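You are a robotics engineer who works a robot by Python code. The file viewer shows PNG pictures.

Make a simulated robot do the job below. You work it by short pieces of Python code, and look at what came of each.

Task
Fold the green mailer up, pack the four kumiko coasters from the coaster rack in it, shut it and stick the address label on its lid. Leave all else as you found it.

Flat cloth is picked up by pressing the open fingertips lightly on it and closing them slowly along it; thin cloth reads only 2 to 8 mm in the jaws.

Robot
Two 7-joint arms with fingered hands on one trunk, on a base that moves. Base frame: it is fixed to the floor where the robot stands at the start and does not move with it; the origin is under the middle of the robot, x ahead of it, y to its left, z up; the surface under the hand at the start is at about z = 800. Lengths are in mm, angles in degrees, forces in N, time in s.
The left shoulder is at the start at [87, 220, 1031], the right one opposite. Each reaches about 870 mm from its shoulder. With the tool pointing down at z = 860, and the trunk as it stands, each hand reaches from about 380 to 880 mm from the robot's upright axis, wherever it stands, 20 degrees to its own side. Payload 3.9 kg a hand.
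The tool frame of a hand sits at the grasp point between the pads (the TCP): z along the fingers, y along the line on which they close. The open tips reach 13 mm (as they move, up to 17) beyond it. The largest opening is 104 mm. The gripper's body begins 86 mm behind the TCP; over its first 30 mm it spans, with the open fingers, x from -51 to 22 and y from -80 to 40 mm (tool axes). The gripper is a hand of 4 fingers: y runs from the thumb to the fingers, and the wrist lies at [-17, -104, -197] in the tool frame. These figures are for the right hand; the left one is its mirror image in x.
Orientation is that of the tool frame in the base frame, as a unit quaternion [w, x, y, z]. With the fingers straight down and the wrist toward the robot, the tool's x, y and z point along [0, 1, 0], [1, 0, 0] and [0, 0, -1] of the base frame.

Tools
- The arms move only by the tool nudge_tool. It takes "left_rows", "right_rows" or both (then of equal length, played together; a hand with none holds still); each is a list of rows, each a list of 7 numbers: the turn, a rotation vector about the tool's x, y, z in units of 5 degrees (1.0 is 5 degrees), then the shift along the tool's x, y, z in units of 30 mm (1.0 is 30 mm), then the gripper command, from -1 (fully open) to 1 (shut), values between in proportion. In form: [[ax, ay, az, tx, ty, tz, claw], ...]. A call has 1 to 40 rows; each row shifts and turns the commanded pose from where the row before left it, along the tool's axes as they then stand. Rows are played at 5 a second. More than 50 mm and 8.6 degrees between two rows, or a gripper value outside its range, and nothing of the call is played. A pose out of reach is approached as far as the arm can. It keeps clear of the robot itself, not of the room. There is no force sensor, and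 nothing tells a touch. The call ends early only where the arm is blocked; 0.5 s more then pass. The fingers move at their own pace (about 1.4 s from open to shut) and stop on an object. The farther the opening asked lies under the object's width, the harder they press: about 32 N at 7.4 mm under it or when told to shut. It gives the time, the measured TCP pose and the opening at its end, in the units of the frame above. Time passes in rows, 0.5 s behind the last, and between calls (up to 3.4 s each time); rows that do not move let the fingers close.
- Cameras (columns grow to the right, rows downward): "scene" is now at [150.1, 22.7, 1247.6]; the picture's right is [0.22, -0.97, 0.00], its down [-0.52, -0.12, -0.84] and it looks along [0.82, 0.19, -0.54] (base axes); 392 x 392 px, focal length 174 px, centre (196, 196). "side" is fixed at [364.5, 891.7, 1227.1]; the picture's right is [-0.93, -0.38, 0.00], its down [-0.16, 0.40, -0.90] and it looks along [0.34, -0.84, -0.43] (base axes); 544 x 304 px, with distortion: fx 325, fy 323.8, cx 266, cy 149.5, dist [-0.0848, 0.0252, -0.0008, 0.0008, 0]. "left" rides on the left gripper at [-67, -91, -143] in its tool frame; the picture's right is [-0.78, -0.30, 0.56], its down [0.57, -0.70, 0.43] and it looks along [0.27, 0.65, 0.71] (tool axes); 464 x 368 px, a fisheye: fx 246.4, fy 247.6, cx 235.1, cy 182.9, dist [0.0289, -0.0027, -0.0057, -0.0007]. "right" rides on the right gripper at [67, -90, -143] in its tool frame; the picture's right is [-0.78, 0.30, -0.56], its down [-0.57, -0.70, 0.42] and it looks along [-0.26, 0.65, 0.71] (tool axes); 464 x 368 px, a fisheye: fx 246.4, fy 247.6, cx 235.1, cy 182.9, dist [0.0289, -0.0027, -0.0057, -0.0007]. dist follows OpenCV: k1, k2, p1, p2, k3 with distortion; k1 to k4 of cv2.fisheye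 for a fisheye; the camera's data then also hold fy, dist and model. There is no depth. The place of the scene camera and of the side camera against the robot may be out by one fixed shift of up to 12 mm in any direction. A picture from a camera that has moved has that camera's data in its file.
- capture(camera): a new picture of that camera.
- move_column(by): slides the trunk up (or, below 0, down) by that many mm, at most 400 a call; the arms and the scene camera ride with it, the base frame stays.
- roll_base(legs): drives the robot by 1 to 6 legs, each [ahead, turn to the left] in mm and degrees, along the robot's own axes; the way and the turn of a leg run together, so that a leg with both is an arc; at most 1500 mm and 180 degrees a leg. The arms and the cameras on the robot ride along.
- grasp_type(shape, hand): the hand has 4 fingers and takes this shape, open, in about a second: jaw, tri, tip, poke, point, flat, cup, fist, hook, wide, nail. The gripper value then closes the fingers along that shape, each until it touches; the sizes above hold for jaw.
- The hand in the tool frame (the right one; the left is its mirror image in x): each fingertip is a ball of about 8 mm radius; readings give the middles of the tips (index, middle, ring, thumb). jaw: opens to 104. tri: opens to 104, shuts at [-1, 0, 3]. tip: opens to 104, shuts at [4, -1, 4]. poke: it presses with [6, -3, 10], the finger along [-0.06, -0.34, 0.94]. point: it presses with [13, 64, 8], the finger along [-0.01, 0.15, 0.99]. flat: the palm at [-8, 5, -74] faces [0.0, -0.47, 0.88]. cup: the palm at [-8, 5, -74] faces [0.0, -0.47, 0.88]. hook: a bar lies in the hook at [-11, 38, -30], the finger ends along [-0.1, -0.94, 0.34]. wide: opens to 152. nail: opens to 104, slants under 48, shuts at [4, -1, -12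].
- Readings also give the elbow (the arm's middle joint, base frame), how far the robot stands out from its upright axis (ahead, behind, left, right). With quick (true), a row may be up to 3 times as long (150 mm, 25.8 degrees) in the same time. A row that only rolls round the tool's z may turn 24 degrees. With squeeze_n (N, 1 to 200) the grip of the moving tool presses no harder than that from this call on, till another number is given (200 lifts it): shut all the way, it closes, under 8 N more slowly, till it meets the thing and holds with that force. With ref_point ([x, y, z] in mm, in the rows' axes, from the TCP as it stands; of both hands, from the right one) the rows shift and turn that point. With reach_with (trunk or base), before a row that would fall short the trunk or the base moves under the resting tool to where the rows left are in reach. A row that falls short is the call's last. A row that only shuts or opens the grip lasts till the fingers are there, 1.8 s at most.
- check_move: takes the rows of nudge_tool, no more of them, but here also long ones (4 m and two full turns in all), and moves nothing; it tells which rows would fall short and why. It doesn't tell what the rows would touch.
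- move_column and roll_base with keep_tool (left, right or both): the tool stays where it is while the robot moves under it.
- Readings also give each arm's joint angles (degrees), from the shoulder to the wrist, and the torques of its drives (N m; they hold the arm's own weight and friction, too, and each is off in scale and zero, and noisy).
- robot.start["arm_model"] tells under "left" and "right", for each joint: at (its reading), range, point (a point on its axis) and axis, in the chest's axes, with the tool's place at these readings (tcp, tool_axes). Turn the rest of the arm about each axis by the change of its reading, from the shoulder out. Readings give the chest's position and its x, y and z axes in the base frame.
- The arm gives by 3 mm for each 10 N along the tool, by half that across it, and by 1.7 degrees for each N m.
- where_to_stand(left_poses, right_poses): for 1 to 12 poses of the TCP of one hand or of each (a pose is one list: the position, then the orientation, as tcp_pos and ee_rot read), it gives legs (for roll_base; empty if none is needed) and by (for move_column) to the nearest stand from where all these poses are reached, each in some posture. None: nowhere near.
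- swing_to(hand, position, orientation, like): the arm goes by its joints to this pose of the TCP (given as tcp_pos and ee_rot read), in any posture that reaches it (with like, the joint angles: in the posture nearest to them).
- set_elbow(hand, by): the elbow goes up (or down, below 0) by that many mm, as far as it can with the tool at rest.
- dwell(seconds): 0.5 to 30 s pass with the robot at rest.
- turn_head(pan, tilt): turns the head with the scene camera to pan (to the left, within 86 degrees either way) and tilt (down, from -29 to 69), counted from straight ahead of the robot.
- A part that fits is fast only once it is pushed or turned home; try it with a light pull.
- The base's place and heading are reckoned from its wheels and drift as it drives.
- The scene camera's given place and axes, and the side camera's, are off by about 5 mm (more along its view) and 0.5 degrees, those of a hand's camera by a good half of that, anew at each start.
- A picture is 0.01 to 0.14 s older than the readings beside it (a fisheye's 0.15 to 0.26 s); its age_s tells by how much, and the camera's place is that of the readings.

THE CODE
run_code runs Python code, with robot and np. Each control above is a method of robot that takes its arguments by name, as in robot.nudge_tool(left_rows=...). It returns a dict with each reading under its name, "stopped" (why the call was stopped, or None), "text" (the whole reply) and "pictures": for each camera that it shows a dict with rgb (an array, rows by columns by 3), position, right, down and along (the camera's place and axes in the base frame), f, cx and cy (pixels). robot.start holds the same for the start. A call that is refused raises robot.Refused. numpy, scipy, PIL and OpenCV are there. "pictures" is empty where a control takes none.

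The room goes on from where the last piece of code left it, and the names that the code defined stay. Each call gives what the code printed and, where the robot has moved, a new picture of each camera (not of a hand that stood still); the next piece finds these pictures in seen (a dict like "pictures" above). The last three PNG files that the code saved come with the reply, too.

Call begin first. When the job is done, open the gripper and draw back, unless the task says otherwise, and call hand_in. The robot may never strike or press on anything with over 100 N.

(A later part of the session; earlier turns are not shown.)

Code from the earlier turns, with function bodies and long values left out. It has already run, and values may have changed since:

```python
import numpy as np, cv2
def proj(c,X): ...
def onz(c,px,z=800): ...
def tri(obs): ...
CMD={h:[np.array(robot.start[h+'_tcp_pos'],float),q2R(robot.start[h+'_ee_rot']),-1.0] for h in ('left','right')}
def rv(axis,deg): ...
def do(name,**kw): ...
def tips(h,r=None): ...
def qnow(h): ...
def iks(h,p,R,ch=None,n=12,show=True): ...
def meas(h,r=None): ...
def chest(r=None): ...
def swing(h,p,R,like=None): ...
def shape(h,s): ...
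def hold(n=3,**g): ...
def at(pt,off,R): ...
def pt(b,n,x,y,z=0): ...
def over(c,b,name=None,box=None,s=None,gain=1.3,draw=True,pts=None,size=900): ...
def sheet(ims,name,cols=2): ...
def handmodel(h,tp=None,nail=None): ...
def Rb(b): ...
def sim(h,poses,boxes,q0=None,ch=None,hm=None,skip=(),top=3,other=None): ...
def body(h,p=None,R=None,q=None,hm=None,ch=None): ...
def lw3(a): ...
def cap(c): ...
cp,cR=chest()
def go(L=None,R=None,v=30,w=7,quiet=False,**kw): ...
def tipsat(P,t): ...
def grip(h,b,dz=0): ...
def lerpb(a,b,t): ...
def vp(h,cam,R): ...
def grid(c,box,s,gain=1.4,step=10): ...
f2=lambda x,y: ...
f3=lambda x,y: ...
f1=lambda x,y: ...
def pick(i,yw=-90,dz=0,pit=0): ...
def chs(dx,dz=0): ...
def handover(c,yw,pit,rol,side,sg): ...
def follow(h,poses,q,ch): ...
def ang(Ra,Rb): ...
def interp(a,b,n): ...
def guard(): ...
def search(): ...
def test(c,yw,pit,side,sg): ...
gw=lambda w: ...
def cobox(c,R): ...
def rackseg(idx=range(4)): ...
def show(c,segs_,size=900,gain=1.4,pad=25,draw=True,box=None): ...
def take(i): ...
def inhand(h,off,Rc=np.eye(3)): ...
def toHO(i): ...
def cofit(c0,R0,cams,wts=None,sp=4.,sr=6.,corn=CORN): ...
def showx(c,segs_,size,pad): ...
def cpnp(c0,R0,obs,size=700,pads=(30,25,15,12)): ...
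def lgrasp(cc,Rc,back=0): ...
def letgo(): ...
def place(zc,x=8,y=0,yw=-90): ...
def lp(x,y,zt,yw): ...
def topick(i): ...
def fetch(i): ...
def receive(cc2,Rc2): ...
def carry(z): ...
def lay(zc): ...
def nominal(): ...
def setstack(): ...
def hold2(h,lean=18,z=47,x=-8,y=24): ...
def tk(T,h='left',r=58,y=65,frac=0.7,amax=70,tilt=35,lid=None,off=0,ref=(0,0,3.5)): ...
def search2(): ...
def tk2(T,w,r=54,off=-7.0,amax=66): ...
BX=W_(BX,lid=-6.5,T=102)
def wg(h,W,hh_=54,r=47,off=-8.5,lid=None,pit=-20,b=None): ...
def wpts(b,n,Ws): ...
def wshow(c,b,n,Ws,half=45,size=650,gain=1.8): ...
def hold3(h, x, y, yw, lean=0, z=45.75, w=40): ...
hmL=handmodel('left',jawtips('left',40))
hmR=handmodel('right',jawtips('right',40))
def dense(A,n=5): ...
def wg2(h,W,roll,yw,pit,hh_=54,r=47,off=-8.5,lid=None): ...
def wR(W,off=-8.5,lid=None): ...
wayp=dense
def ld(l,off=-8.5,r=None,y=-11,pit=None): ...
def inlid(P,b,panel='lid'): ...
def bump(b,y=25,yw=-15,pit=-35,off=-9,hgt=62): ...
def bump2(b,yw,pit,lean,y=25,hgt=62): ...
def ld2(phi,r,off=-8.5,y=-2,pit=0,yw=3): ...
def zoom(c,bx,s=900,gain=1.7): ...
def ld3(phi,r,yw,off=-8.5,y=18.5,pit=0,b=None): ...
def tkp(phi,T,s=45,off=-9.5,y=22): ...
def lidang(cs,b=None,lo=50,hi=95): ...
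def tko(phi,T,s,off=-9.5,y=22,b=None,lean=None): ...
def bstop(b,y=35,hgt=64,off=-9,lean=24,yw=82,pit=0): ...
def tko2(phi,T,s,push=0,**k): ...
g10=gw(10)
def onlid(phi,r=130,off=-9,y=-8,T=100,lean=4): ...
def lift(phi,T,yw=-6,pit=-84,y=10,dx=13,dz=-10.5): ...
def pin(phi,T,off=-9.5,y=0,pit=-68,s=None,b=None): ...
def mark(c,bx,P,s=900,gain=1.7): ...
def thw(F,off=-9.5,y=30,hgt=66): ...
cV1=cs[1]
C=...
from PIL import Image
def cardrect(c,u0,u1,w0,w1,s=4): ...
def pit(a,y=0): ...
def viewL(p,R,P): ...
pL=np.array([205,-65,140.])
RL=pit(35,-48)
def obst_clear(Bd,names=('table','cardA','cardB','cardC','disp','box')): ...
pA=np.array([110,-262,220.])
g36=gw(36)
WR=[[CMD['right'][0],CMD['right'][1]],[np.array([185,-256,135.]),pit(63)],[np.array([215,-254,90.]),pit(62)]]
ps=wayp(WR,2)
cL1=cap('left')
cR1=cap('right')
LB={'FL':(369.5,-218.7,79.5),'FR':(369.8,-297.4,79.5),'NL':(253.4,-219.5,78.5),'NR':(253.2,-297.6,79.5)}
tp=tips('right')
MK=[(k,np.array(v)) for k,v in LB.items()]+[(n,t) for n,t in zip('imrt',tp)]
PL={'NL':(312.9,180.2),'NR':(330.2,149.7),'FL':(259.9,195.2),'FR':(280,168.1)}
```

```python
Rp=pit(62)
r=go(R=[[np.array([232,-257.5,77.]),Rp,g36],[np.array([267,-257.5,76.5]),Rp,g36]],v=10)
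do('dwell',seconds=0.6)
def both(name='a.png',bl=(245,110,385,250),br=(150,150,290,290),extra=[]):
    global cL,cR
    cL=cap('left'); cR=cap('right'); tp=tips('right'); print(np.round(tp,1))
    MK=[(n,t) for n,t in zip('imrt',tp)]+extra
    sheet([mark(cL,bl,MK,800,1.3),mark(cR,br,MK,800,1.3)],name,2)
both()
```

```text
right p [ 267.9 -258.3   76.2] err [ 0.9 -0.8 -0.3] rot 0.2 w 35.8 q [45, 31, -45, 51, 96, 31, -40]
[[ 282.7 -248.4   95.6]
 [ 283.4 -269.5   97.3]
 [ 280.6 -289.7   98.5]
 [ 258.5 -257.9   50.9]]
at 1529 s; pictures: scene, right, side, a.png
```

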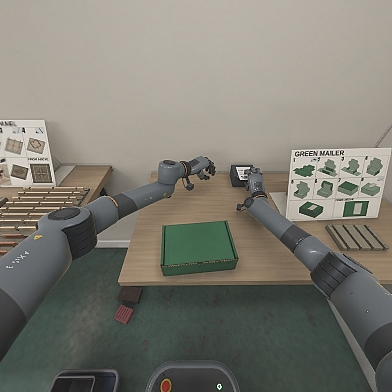

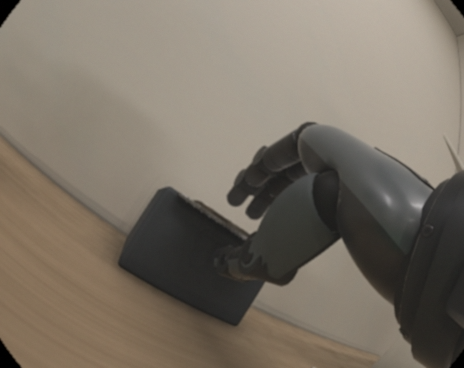

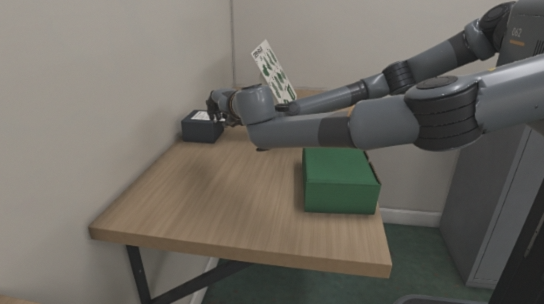

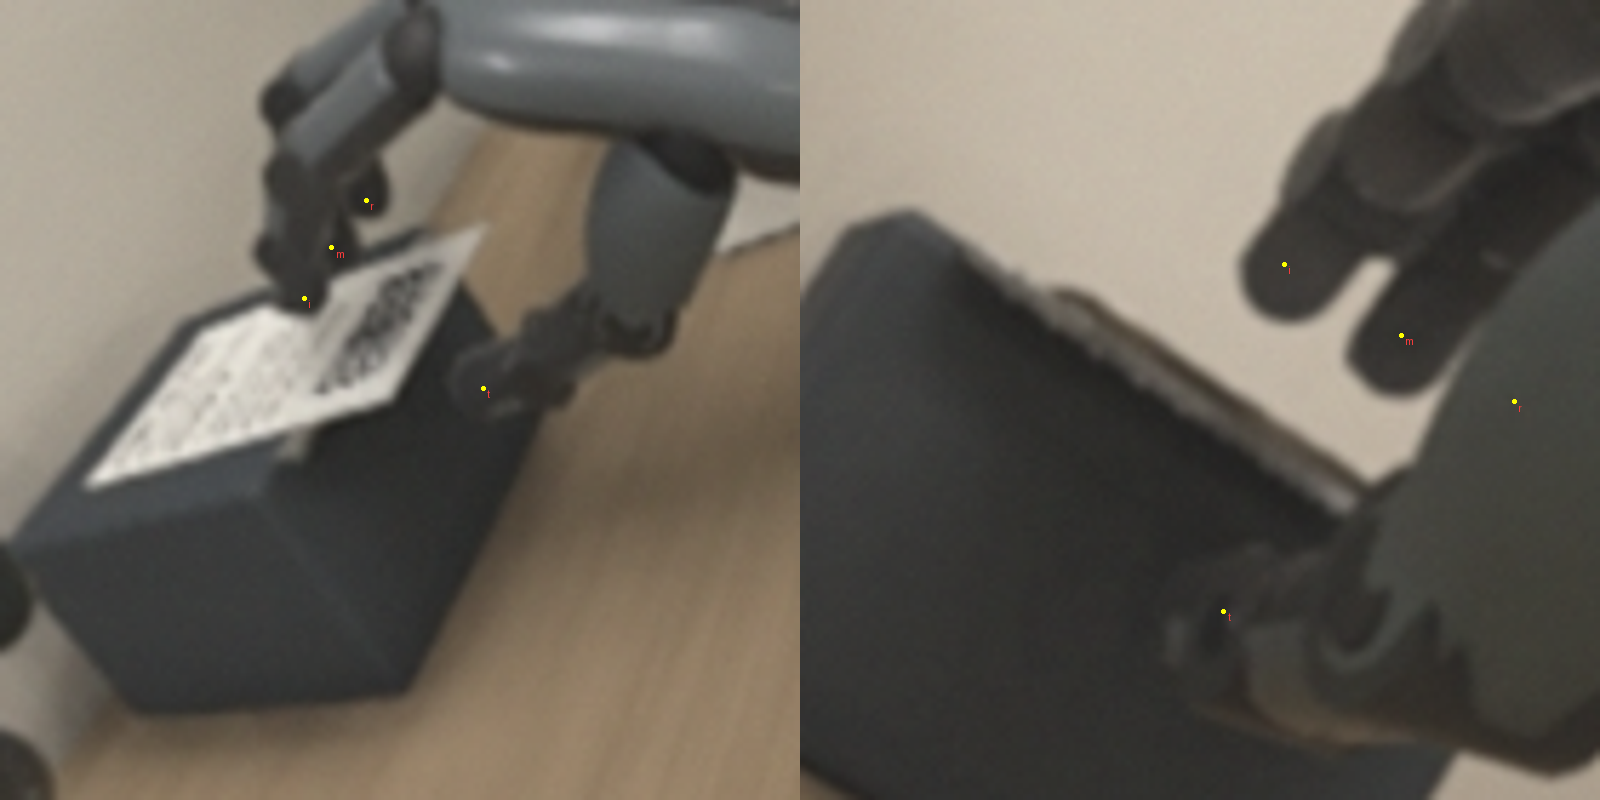

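```python
r=go(R=[[np.array([267,-257.5,77.]),Rp,gw(12)]],v=10,squeeze_n=15)
hold(3,right=gw(12))
both()
```

```text
right p [ 267.8 -258.1   75.7] err [ 0.8 -0.6 -1.3] rot 0.3 w 13.4 q [45, 30, -45, 51, 96, 31, -40]
right w 13.0 [[8.3, 14.2, 3.8], [-10.5, 13.5, 3.1], [-31.2, 14.3, 1.8], [0.4, -14.6, 2.2]]
[[ 277.7 -249.8   86.7]
 [ 276.8 -268.6   86.4]
 [ 276.  -289.3   87.7]
 [ 262.9 -257.7   61.9]]
at 1532 s; pictures: scene, right, side, a.png
```

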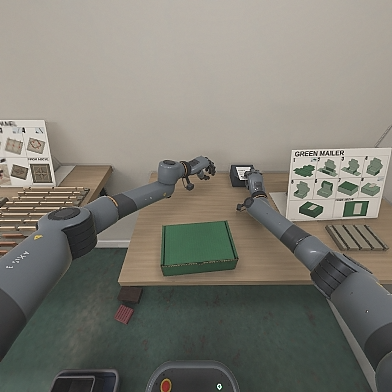

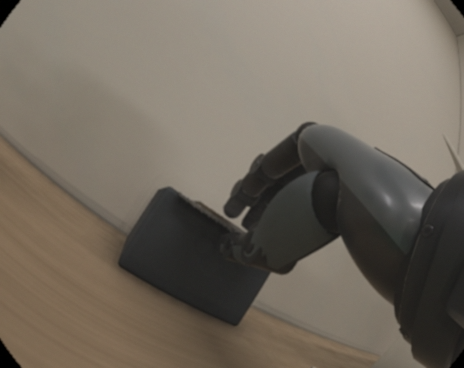

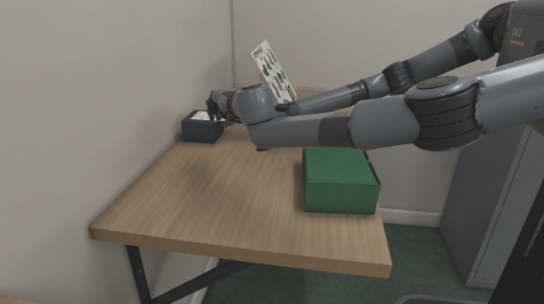

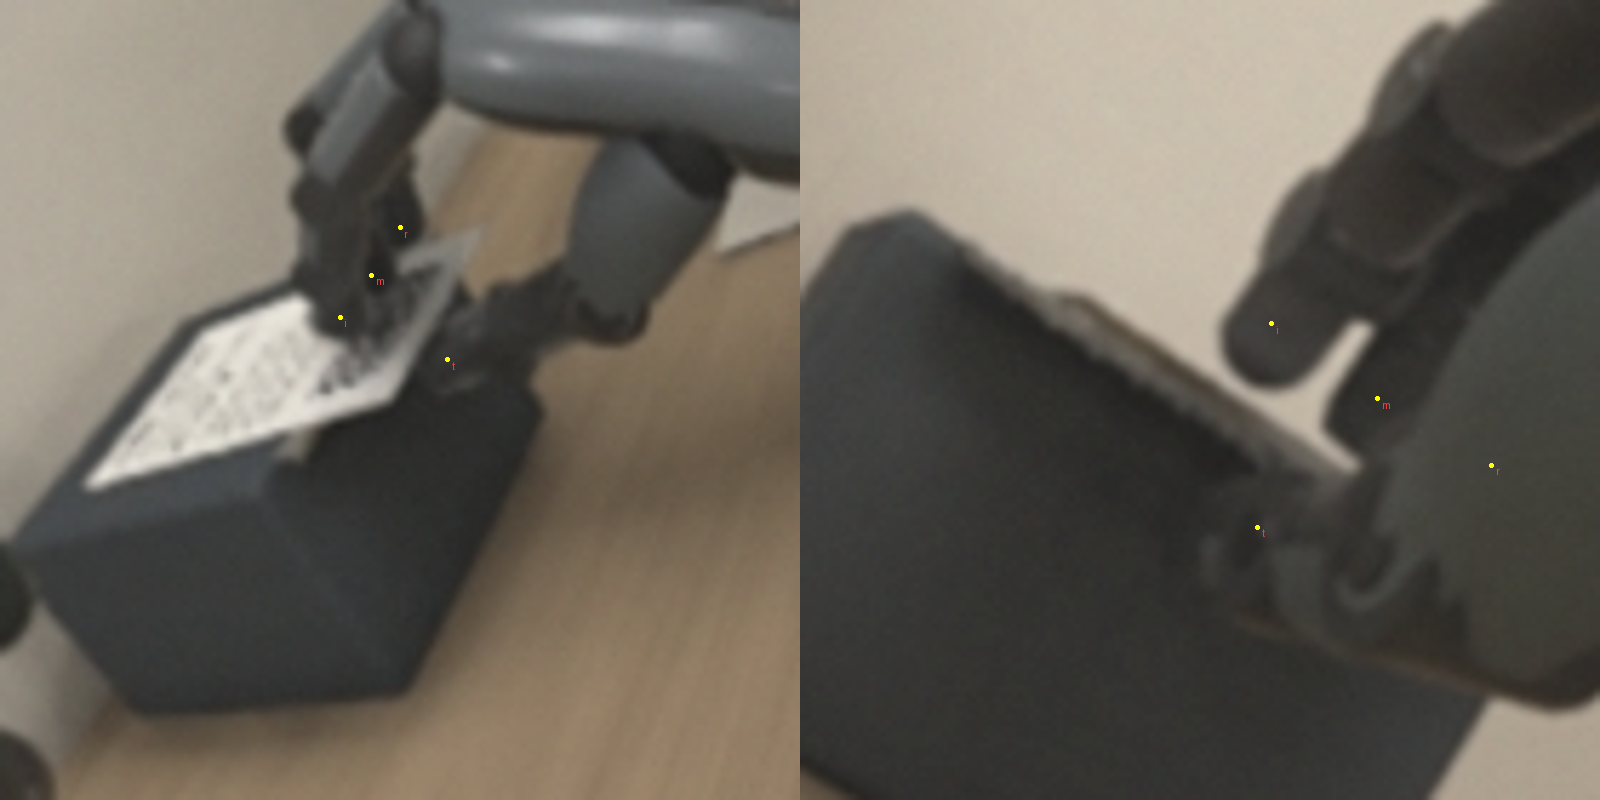

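```python
r=go(R=[[np.array([267,-257.5,78.5]),Rp,gw(12)]],v=10,squeeze_n=15)
hold(5,right=1.0,squeeze_n=15)
both()
```

```text
right p [ 267.1 -259.1   78.4] err [ 0.1 -1.6 -0.1] rot 0.2 w 13.0 q [45, 31, -44, 51, 96, 30, -41]
right w 1.4 [[6.7, 7.3, 4.4], [-10.5, 8.2, 3.3], [-30.0, 5.0, -0.4], [0.0, -5.3, 1.3]]
[[ 274.4 -251.5   84. ]
 [ 273.8 -268.7   85.4]
 [ 269.1 -288.2   84.3]
 [ 265.8 -258.2   74.3]]
at 1534 s; pictures: scene, right, side, a.png
```

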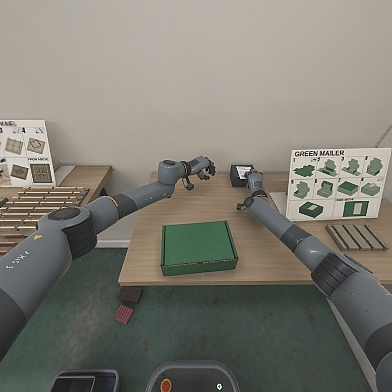

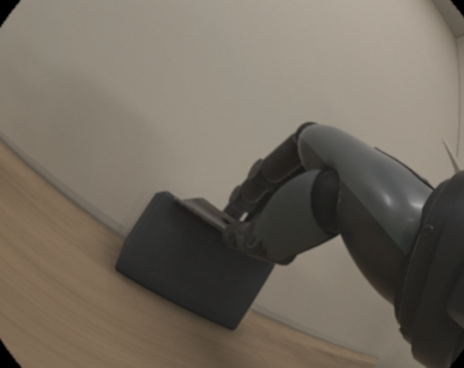

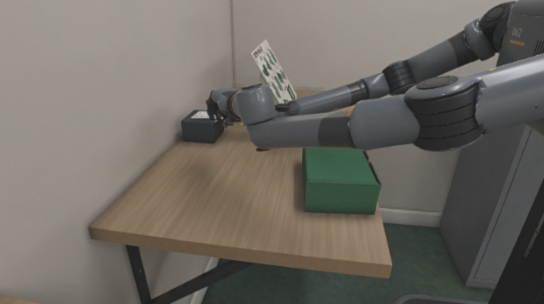

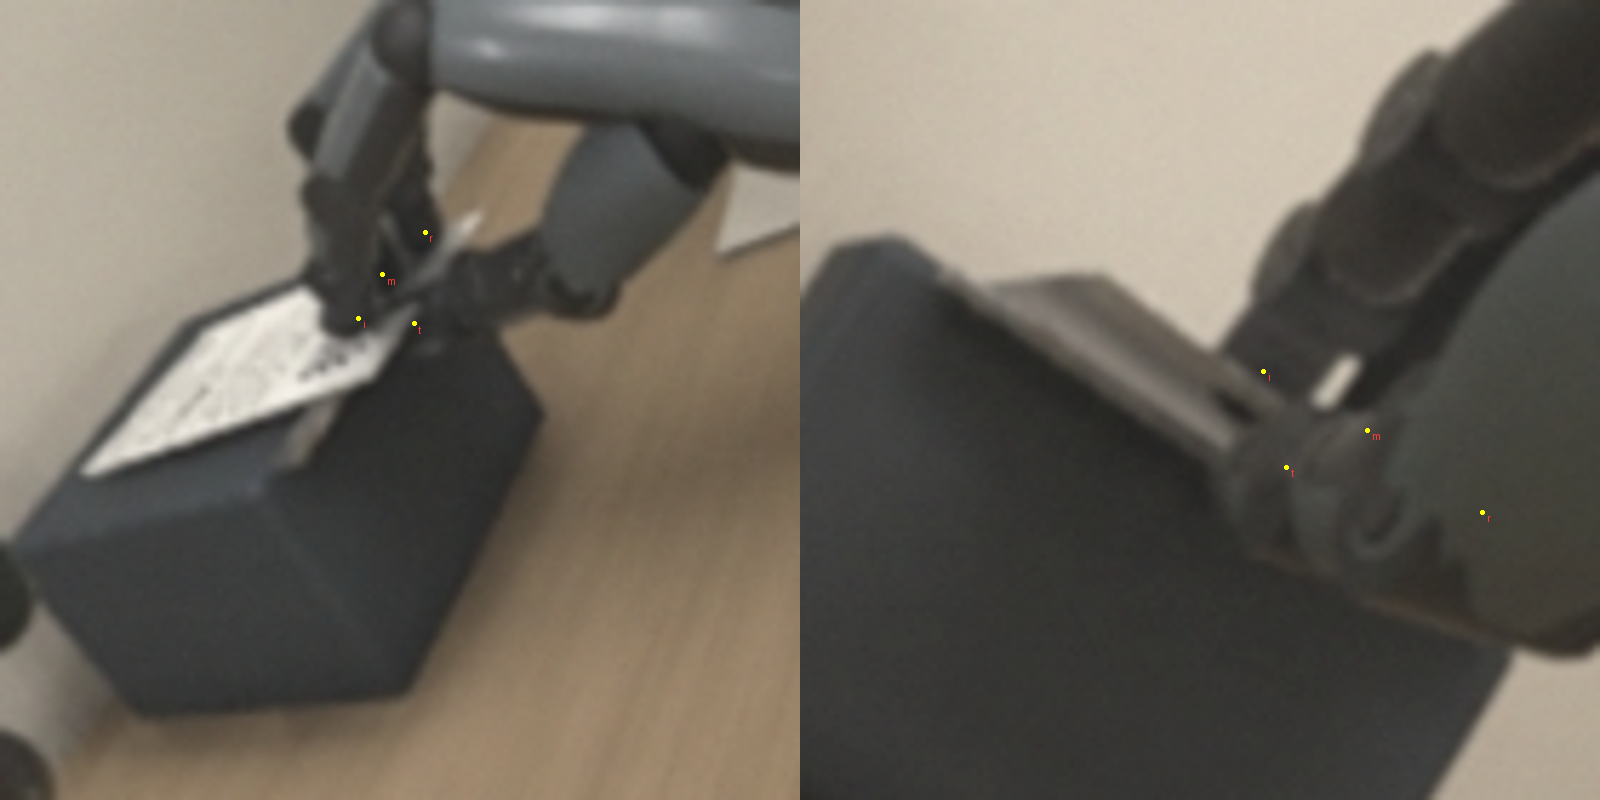

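```python
r=go(R=[[np.array([263,-257.5,98.]),Rp,1.0]],v=5)
do('dwell',seconds=0.5)
both(bl=(235,90,385,240))
```

```text
right p [ 263.3 -256.2   97.9] err [ 0.3  1.3 -0.1] rot 0.3 w 1.3 q [42, 34, -41, 59, 103, 28, -50]
[[ 270.8 -249.6  102.7]
 [ 269.2 -267.2  103. ]
 [ 265.1 -286.3  102.2]
 [ 263.  -256.5   93.4]]
at 1536 s; pictures: scene, right, side, a.png
```

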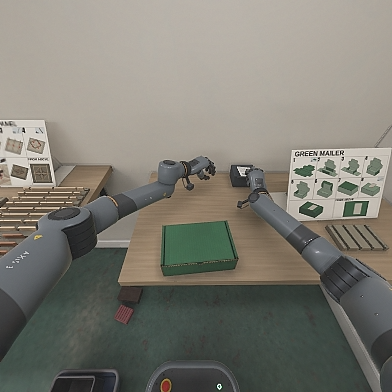

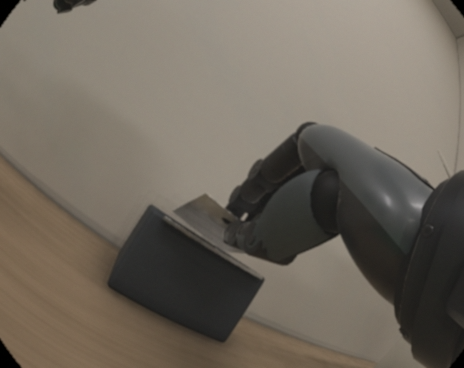

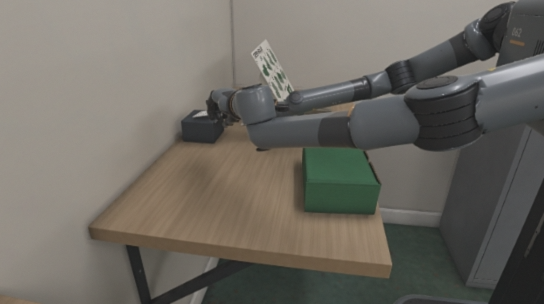

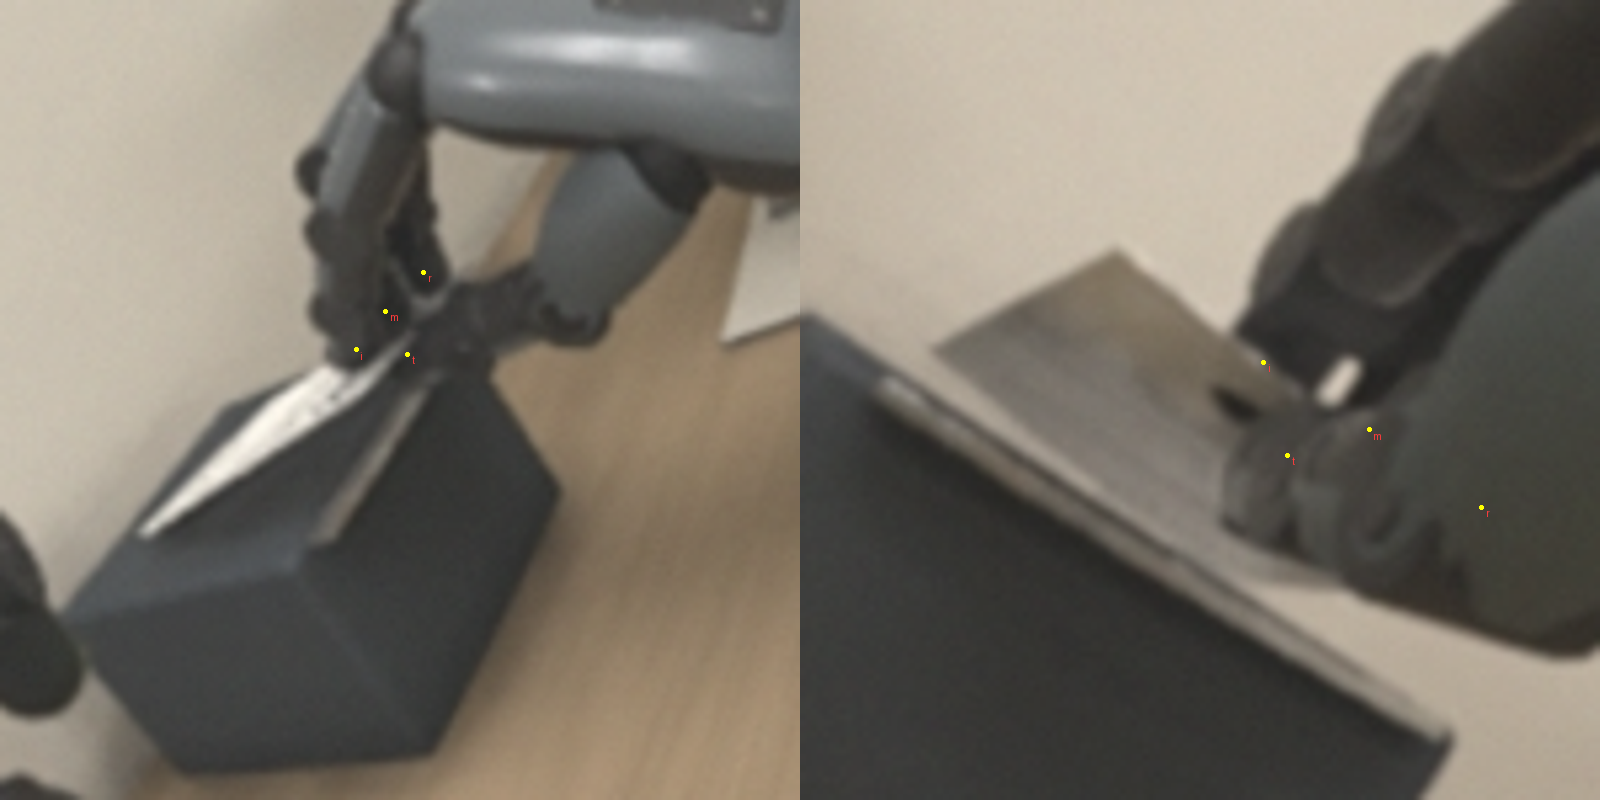

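```python
r=go(R=[[np.array([255,-257.5,135.]),Rp,1.0],[np.array([215,-257.5,175.]),Rp,1.0]],v=8)
do('dwell',seconds=0.6)
cL=cap('left'); cR=cap('right'); cS=cap('scene'); cD=cap('side')
sheet([Image.fromarray(cL['rgb']).resize((928,736),Image.LANCZOS),Image.fromarray(cR['rgb']).resize((928,736),Image.LANCZOS),zoom(cS,(210,130,290,210),736,1.2),zoom(cD,(180,50,280,150),736,1.3)],'a.png',2)
```

```text
right p [ 214.1 -256.8  174.8] err [-0.9  0.7 -0.2] rot 0.3 w 0.5 q [36, 50, -37, 86, 135, 31, -77]
at 1539 s; pictures: scene, right, side, a.png
```

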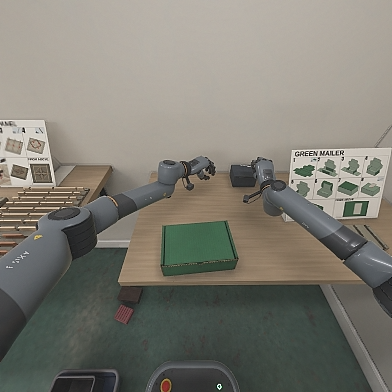

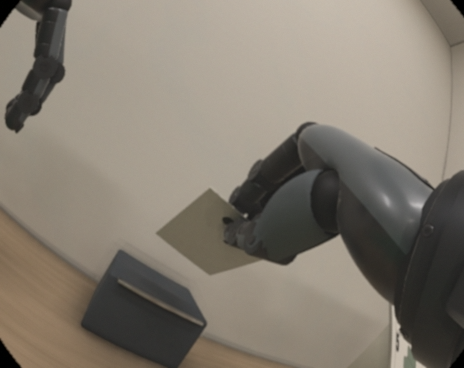

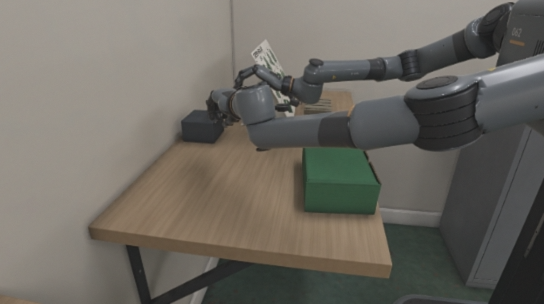

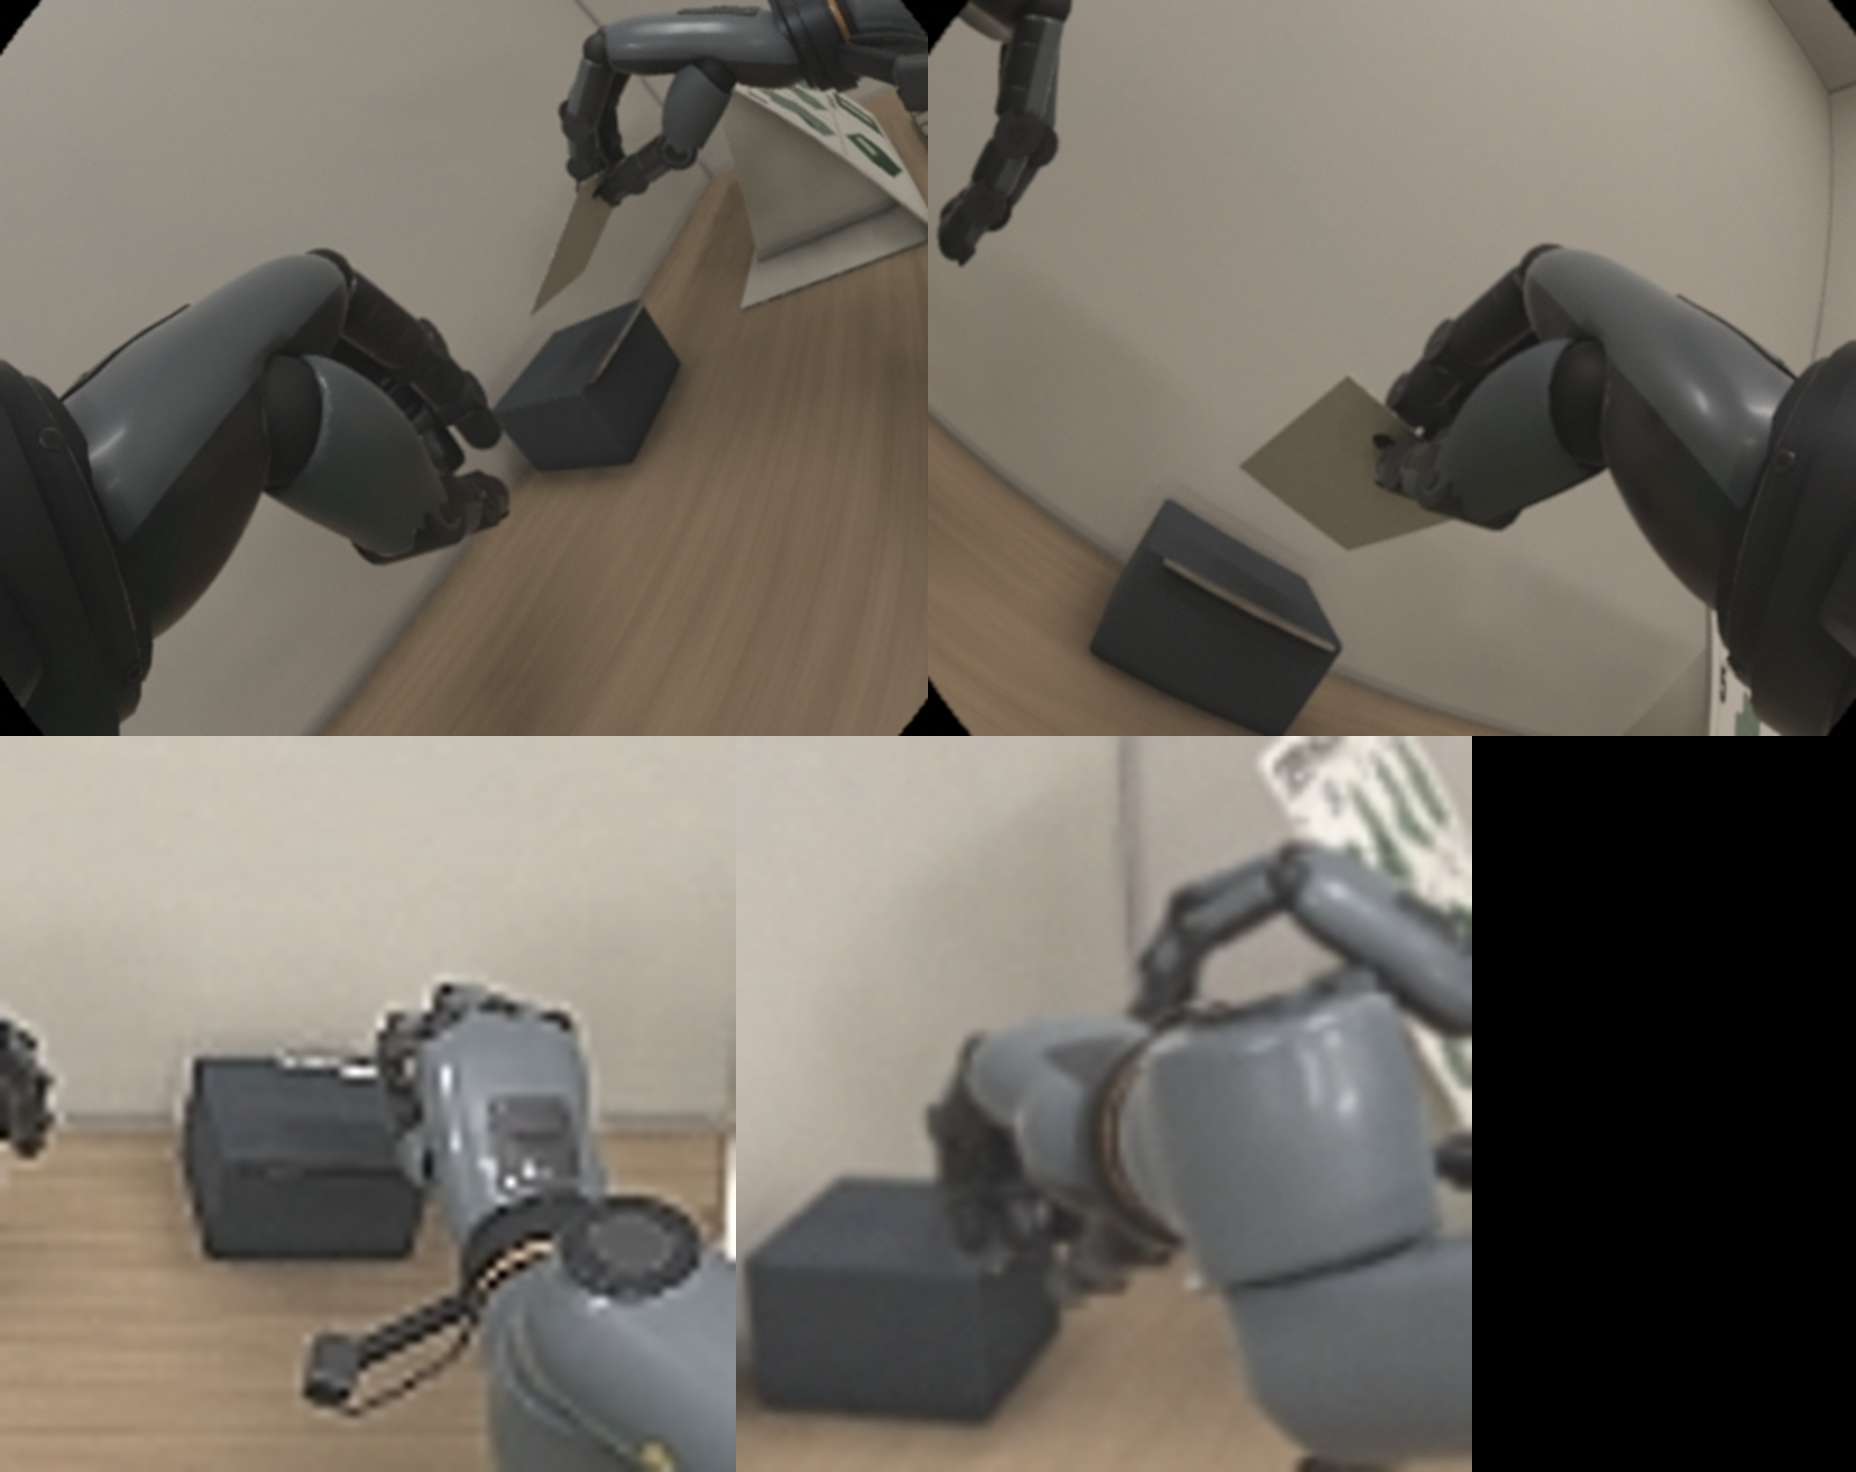

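```python
sheet([grid(cR,(145,175,275,290),900,1.6),grid(cL,(245,70,335,165),900,1.6)],'a.png',2)
```

```text
Python died in this piece (out of memory, or a crash in a library). The names are as they were before it; the robot is as its last call left it.
at 1539 s; pictures: none, as the robot has not moved
```

```python
sheet([grid(cR,(145,175,275,290),7,1.6),grid(cL,(245,70,335,165),8,1.6)],'a.png',2)
print(meas('right')[0])
```

```text
[ 214.64423031 -256.7233955   174.8       ]
at 1539 s; pictures: a.png
```

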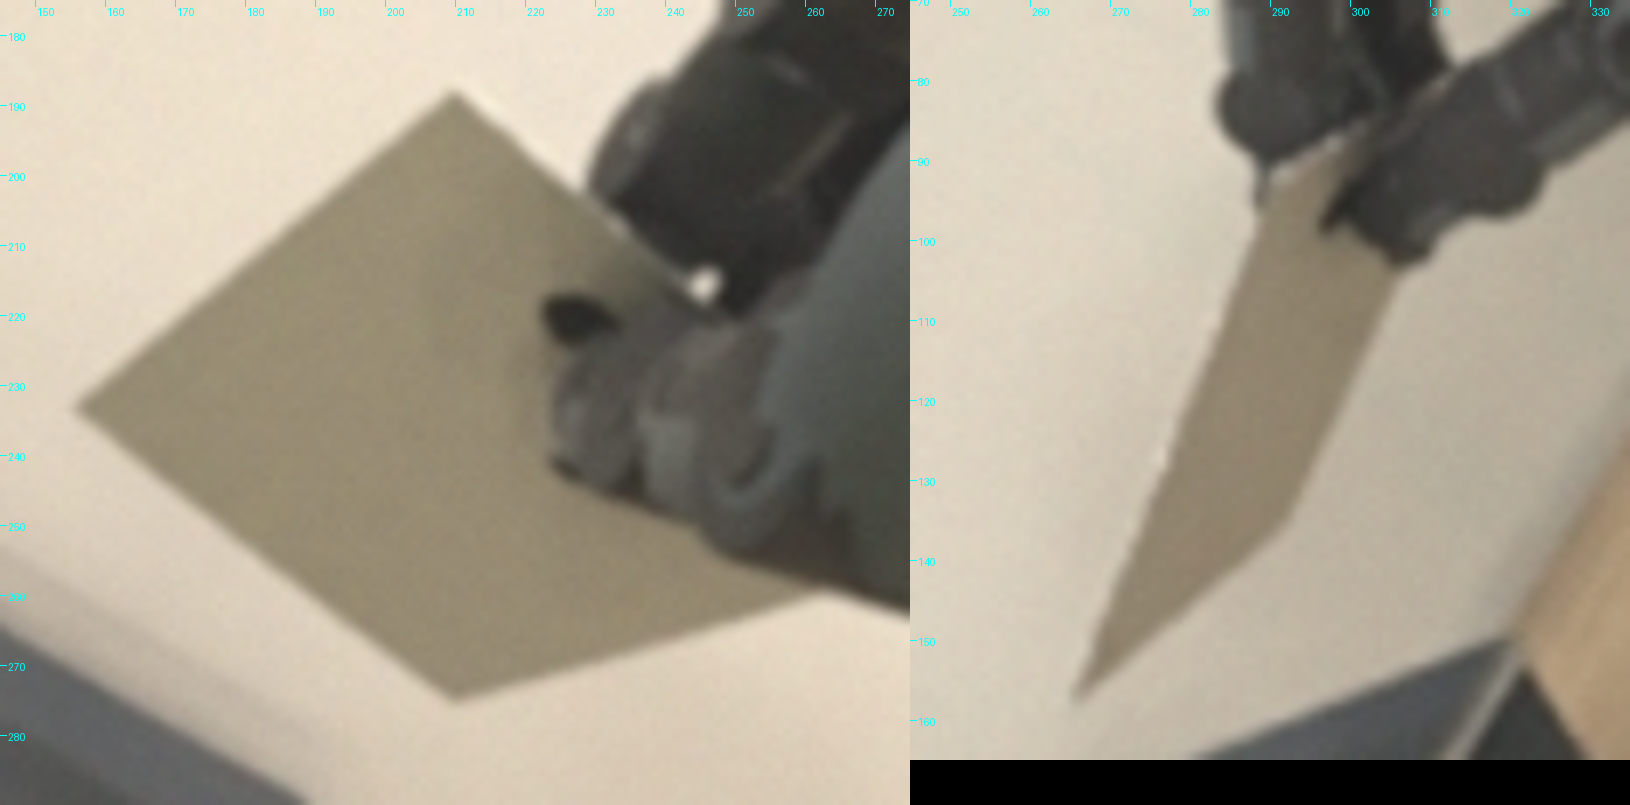

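```python
from scipy.optimize import least_squares
from scipy.spatial.transform import Rotation as Rot
LL,LW=114.,76.
def lcorn(c,Rl,l=None,w=None):
    l=l or LL; w=w or LW
    return {k:c+Rl@np.array([a*l/2,b*w/2,0]) for k,(a,b) in {'NL':(-1,1),'NR':(-1,-1),'FL':(1,1),'FR':(1,-1)}.items()}
def fitlabel(pts,edges,c0,R0,free=False):
    def res(x):
        K=lcorn(x[:3],Rot.from_rotvec(x[3:6]).as_matrix()@R0,*( (x[6],x[7]) if free else (None,None))); o=[]
        for cam,k,px in pts: o+=list(np.ravel(proj(cam,K[k]))-(np.array(px)-.5))
        for cam,(a,b),px in edges:
            Q=np.array(proj(cam,K[a]+np.linspace(0,1,30)[:,None]*(K[b]-K[a]))); q=np.array(px)-.5
            i=min(np.linalg.norm(Q-q,axis=1).argmin(),28); t=Q[i+1]-Q[i]; t/=np.linalg.norm(t); d=q-Q[i]; o.append(t[0]*d[1]-t[1]*d[0])
        return np.array(o)
    s=least_squares(res,np.r_[c0,0,0,0,[LL,LW] if free else []])
    return s.x[:3],Rot.from_rotvec(s.x[3:6]).as_matrix()@R0,s.fun.round(1),s.x[6:]
pts=[(cR,'NL',(209.9,187.5)),(cR,'FL',(155.4,233.2)),(cR,'FR',(209.9,275.4)),(cL,'FL',(265,158.5)),(cL,'FR',(291.8,136))]
edges=[(cR,('FR','NR'),(262,259.6)),(cR,('NL','NR'),(238,211.5)),(cL,('FL','NL'),(286,104)),(cL,('FR','NR'),(305,107))]
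pT,RT=meas('right')[:2]
for free in (True,False):
    c,Rl,f,d=fitlabel(pts,edges,pT+[40,0,-25],rv([0,1,0],30),free)
    print(c.round(1),Rot.from_matrix(Rl).as_euler('ZYX',degrees=True).round(1),f,d)
    cT=RT.T@(c-pT); RlT=RT.T@Rl
    print({k:(RT.T@(v-pT)).round(1) for k,v in lcorn(c,Rl).items()})
    print('tips in label',[(Rl.T@(t-c)).round(1) for t in tips('right')])
```

```text
[ 256.5 -259.9  152.4] [ 2.5 30.4  7.3] [ 0.4  0.1  0.5 -0.7  0.9 -0.5  0.1  1.5  0.8  0.7  0.7 -0.3 -0.1 -0.7] [110.31039438  76.91104262]
{'NL': array([ 32.5,   6.4, -10.6]), 'NR': array([-43. ,  -1.7,  -8.3]), 'FL': array([ 36.5,   1. , 103.2]), 'FR': array([-39. ,  -7.1, 105.5])}
tips in label [array([-44.1,  12.3,   4. ]), array([-45.2,  -5.5,   5.6]), array([-49. , -24.7,   4.9]), array([-45.3,   3.9,  -6.9])]
[ 256.1 -259.7  152.2] [ 1.4 29.5  7.1] [ 0.4 -0.2  1.1 -0.2  0.7 -0.6 -0.3  1.7  0.4  1.   0.7  0.  -0.7 -1. ] []
{'NL': array([ 33.6,   5.3, -10.4]), 'NR': array([-41.9,  -3.2,  -9.1]), 'FL': array([ 35.8,   1.9, 103.6]), 'FR': array([-39.7,  -6.6, 104.8])}
tips in label [array([-43.9,  11.6,   5.1]), array([-44.8,  -6.2,   6.9]), array([-48.4, -25.4,   6.3]), array([-45.2,   3.1,  -5.7])]
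at 1539 s; pictures: none, as the robot has not moved
```

```python
r=do('move_column',by=100,keep_tool='both'); print(r['stopped']); print(chest()[0], qnow('left').round(0), qnow('right').round(0), meas('right')[0], CMD['right'][0], CMD['right'][2])
print({k:round(float(v),1) for k,v in BX.items()})
Rbx=Rb(BX); bc=np.array([BX['x'],BX['y'],0.])
for x in (156.3,231,305.6): print(x,pt(BX,'lid',x,0,-1.5).round(1))
```

```text
None
[-577.30447449    2.84358809  474.9       ] [ 65.   4. -88.  14.  21.  27.  61.] [ 34.  39. -40.  73. 108.  32. -56.] [ 215.56605296 -256.70780702  173.4       ] [ 215.  -257.5  175. ] 1.0
{'x': -96.0, 'y': -13.1, 'yaw': 5.8, 'F': 86.0, 'pitch': 0.0, 'z': 0.0, 'B': 90.0, 'lid': 91.5, 'WL': 94.0, 'roll': 0.0, 'T': 87.0, 'WR': 95.0, 'FR': 90.0, 'BR': 90.0, 'FL': 90.0, 'BL': 90.0, 'OR': 90.0, 'SR': 90.0, 'IR': 90.0, 'OL': 90.0, 'SL': 90.0, 'IL': 90.0}
156.3 [-19.2  -5.3  81.8]
231 [-93.5 -12.9  79.8]
305.6 [-167.7  -20.4   77.9]
at 1542 s; pictures: scene, side
```

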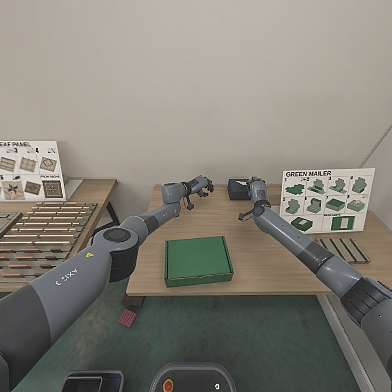

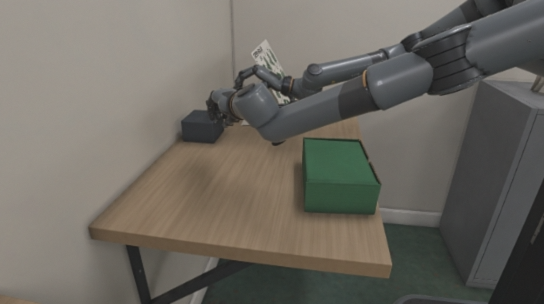

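```python
def placepose(al,dz=0,dxy=(0,0),b=None):
    b=b or BX; Rx=Rb(b)
    E=np.array([b['x'],b['y'],0.])+Rx@np.array([57+dxy[0],-19.2+dxy[1],0]); E[2]=79.5+dz
    Rlab=Rx@rv([0,1,0],al); c=E-Rlab@np.array([LL/2,0,0]); Rt=Rlab@RlT.T
    return c-Rt@cT,Rt,c,Rlab
hmR0=handmodel('right',tp=np.array([[6.7,7.3,4.4],[-10.5,8.2,3.3],[-30,5,-.4],[0,-5.3,1.3]]))
for al in (18,22,26):
    p,R,c,Rlab=placepose(al); print(al,p.round(1)); _=iks('right',p,R)
    _=sim('right',[[p,R]],[BX],q0=np.array([-18,25,-51,119,78,45,-79.]),hm=hmR0,top=4)
for yw,a in ((-60,10),(-75,10),(-45,0),(-90,15)):
    R=pit(a,yw); P=c+Rlab@np.array([45,0,8]); p=at(P,np.array([-6,-3,2.]),R); print(yw,a,p.round(0),viewL(p,R,c),viewL(p,R,c+Rlab@np.array([-50,0,0]))[0]); _=iks('left',p,R)
```

```text
18 [-136.7  -32.7  110.5]
   right [10, 36, -74, 89, -103, -77, 126] margin 38 elbow [-445. -366.  231.] wrist [-351.  -80.   68.]
   right [-16, 24, -54, 108, 56, 53, -65] margin 36 elbow [-574. -313.  207.] wrist [-351.  -80.   67.]
  [-12, 27, -57, 109, 61, 56, -68] m35  [('wr-table', 107), ('wr-F', 124)] [('th-F', 8), ('th-lid', 14), ('th-T', 14), ('t3-lid', 19)] 
22 [-134.3  -32.4  117.4]
   right [9, 38, -72, 94, -100, -72, 122] margin 43 elbow [-452. -373.  234.] wrist [-351.  -80.   90.]
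   right [-17, 25, -52, 114, 62, 48, -71] margin 30 elbow [-582. -317.  210.] wrist [-351.  -80.   90.]
  [-14, 28, -55, 114, 67, 51, -73] m29  [('wr-table', 117), ('wr-F', 124)] [('th-F', 17), ('th-lid', 22), ('th-T', 22), ('t3-lid', 25)] 
26 [-131.4  -32.1  124.1]
   right [7, 39, -70, 98, -96, -68, 119] margin 46 elbow [-461. -379.  236.] wrist [-349.  -80.  112.]
   right [-19, 24, -50, 118, 69, 42, -78] margin 26 elbow [-591. -315.  213.] wrist [-349.  -80.  112.]
  [-15, 28, -52, 119, 74, 46, -80] m25  [('wr-F', 124), ('wr-table', 127)] [('th-F', 27), ('th-lid', 30), ('th-T', 30), ('t3-lid', 32)] 
-60 10 [-38. -26.  94.] (array([293., 212.]), 150, array([-153.,   39.,  219.])) [357. 168.]
   left [22, 23, -40, 103, 41, -56, -12] margin 41 elbow [-371.  310.  230.] wrist [-92. 101. 270.]
   left [49, 46, -76, 105, 45, -30, 20] margin 39 elbow [-285.  382.  354.] wrist [-92. 101. 270.]
   left [98, 36, -123, 87, -128, -3, -124] margin 24 elbow [-207.  280.  539.] wrist [-92. 101. 270.]
-75 10 [-38. -28.  94.] (array([292., 197.]), 157, array([-132.,   65.,  219.])) [344. 136.]
   left [68, 45, -96, 81, -42, 20, 111] margin 51 elbow [-242.  358.  418.] wrist [-57. 108. 270.]
   left [34, 33, -49, 98, 66, -51, -26] margin 46 elbow [-319.  344.  281.] wrist [-57. 108. 270.]
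   left [103, 29, -131, 80, -140, -19, -114] margin 16 elbow [-203.  241.  552.] wrist [-57. 108. 270.]
-45 0 [-38. -25.  94.] (array([295., 234.]), 148, array([-150.,   -8.,  237.])) [368. 230.]
   left [45, 38, -68, 104, 35, -52, 33] margin 40 elbow [-289.  354.  320.] wrist [-100.   61.  290.]
   left [94, 37, -115, 86, -106, 17, -139] margin 32 elbow [-206.  288.  523.] wrist [-100.   61.  290.]
-90 15 [-39. -30.  95.] (array([286., 184.]), 166, array([-106.,   95.,  209.])) [323. 116.]
   left [55, 39, -77, 70, -48, 42, 95] margin 62 elbow [-260.  348.  359.] wrist [-22. 122. 257.]
   left [36, 29, -43, 89, 84, -60, -52] margin 52 elbow [-309.  326.  280.] wrist [-22. 122. 257.]
   left [99, 26, -132, 71, -144, -37, -119] margin 15 elbow [-199.  233.  531.] wrist [-22. 122. 257.]
at 1542 s; pictures: none, as the robot has not moved
```

```python
RLp=pit(10,-70)
WL=[[CMD['left'][0],CMD['left'][1]],[np.array([120,0,190.]),pit(25,-55)],[np.array([20,70,200.]),RLp]]
ps=wayp(WL,3); _=sim('left',ps,[BX]*len(ps),hm=hmL,top=2)
r=go(L=[[p,R,g10] for p,R in WL[1:]],v=25)
r=shape('left','poke'); do('dwell',seconds=1.0)
print(CMD['left'][2], CMD['right'][2], meas('right')[2] if len(meas('right'))>2 else '')
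tl=tips('left'); p,R=meas('left')[:2]; print(((tl-p)@R).round(1))
cL=cap('left'); cS=cap('scene'); cD=cap('side')
sheet([over(cL,BX,size=900),over(cD,BX,size=900)],'a.png',2)
```

```text
[56, 19, -60, 38, -36, 22, 91] m36  [('fore-B', 101), ('fore-OL', 101)] [('t3-table', 132), ('cam-B', 137)] 
  [58, 32, -69, 53, -37, 20, 102] m51  [('fore-OL', 132), ('fore-B', 132)] [('t3-table', 150), ('th-table', 156)] 
  [63, 42, -78, 65, -34, 19, 107] m63  [('fore-OL', 163), ('fore-B', 164)] [('t3-B', 149), ('t3-lid', 149)] 
  [67, 49, -85, 73, -32, 22, 109] m61  [('fore-OL', 190), ('fore-B', 191)] [('t3-B', 131), ('t3-lid', 131)] 
  [71, 55, -90, 79, -34, 27, 110] m57  [('fore-OL', 217), ('fore-SL', 217)] [('t3-B', 117), ('t3-lid', 117)] 
  [73, 60, -92, 83, -39, 32, 113] m55  [('fore-OL', 242), ('fore-SL', 243)] [('t3-B', 110), ('t3-lid', 110)] 
left p [ 18.5  66.6 197.9] err [-1.5 -3.4 -2.1] rot 0.2 w 8.3 q [77, 60, -98, 85, -32, 30, 108]
left poke [[-7.1, 15.3, 7.1], [11.0, -3.6, -40.9], [29.4, -7.1, -50.7], [-25.7, 23.7, -12.7]]
-1.0 1.0 
[[ -5.4 -15.8  -4.2]
 [ 11.3  -2.9 -45.1]
 [ 30.3  -6.5 -52.8]
 [-16.6  18.  -45.3]]
at 1548 s; pictures: scene, left, side, a.png
```

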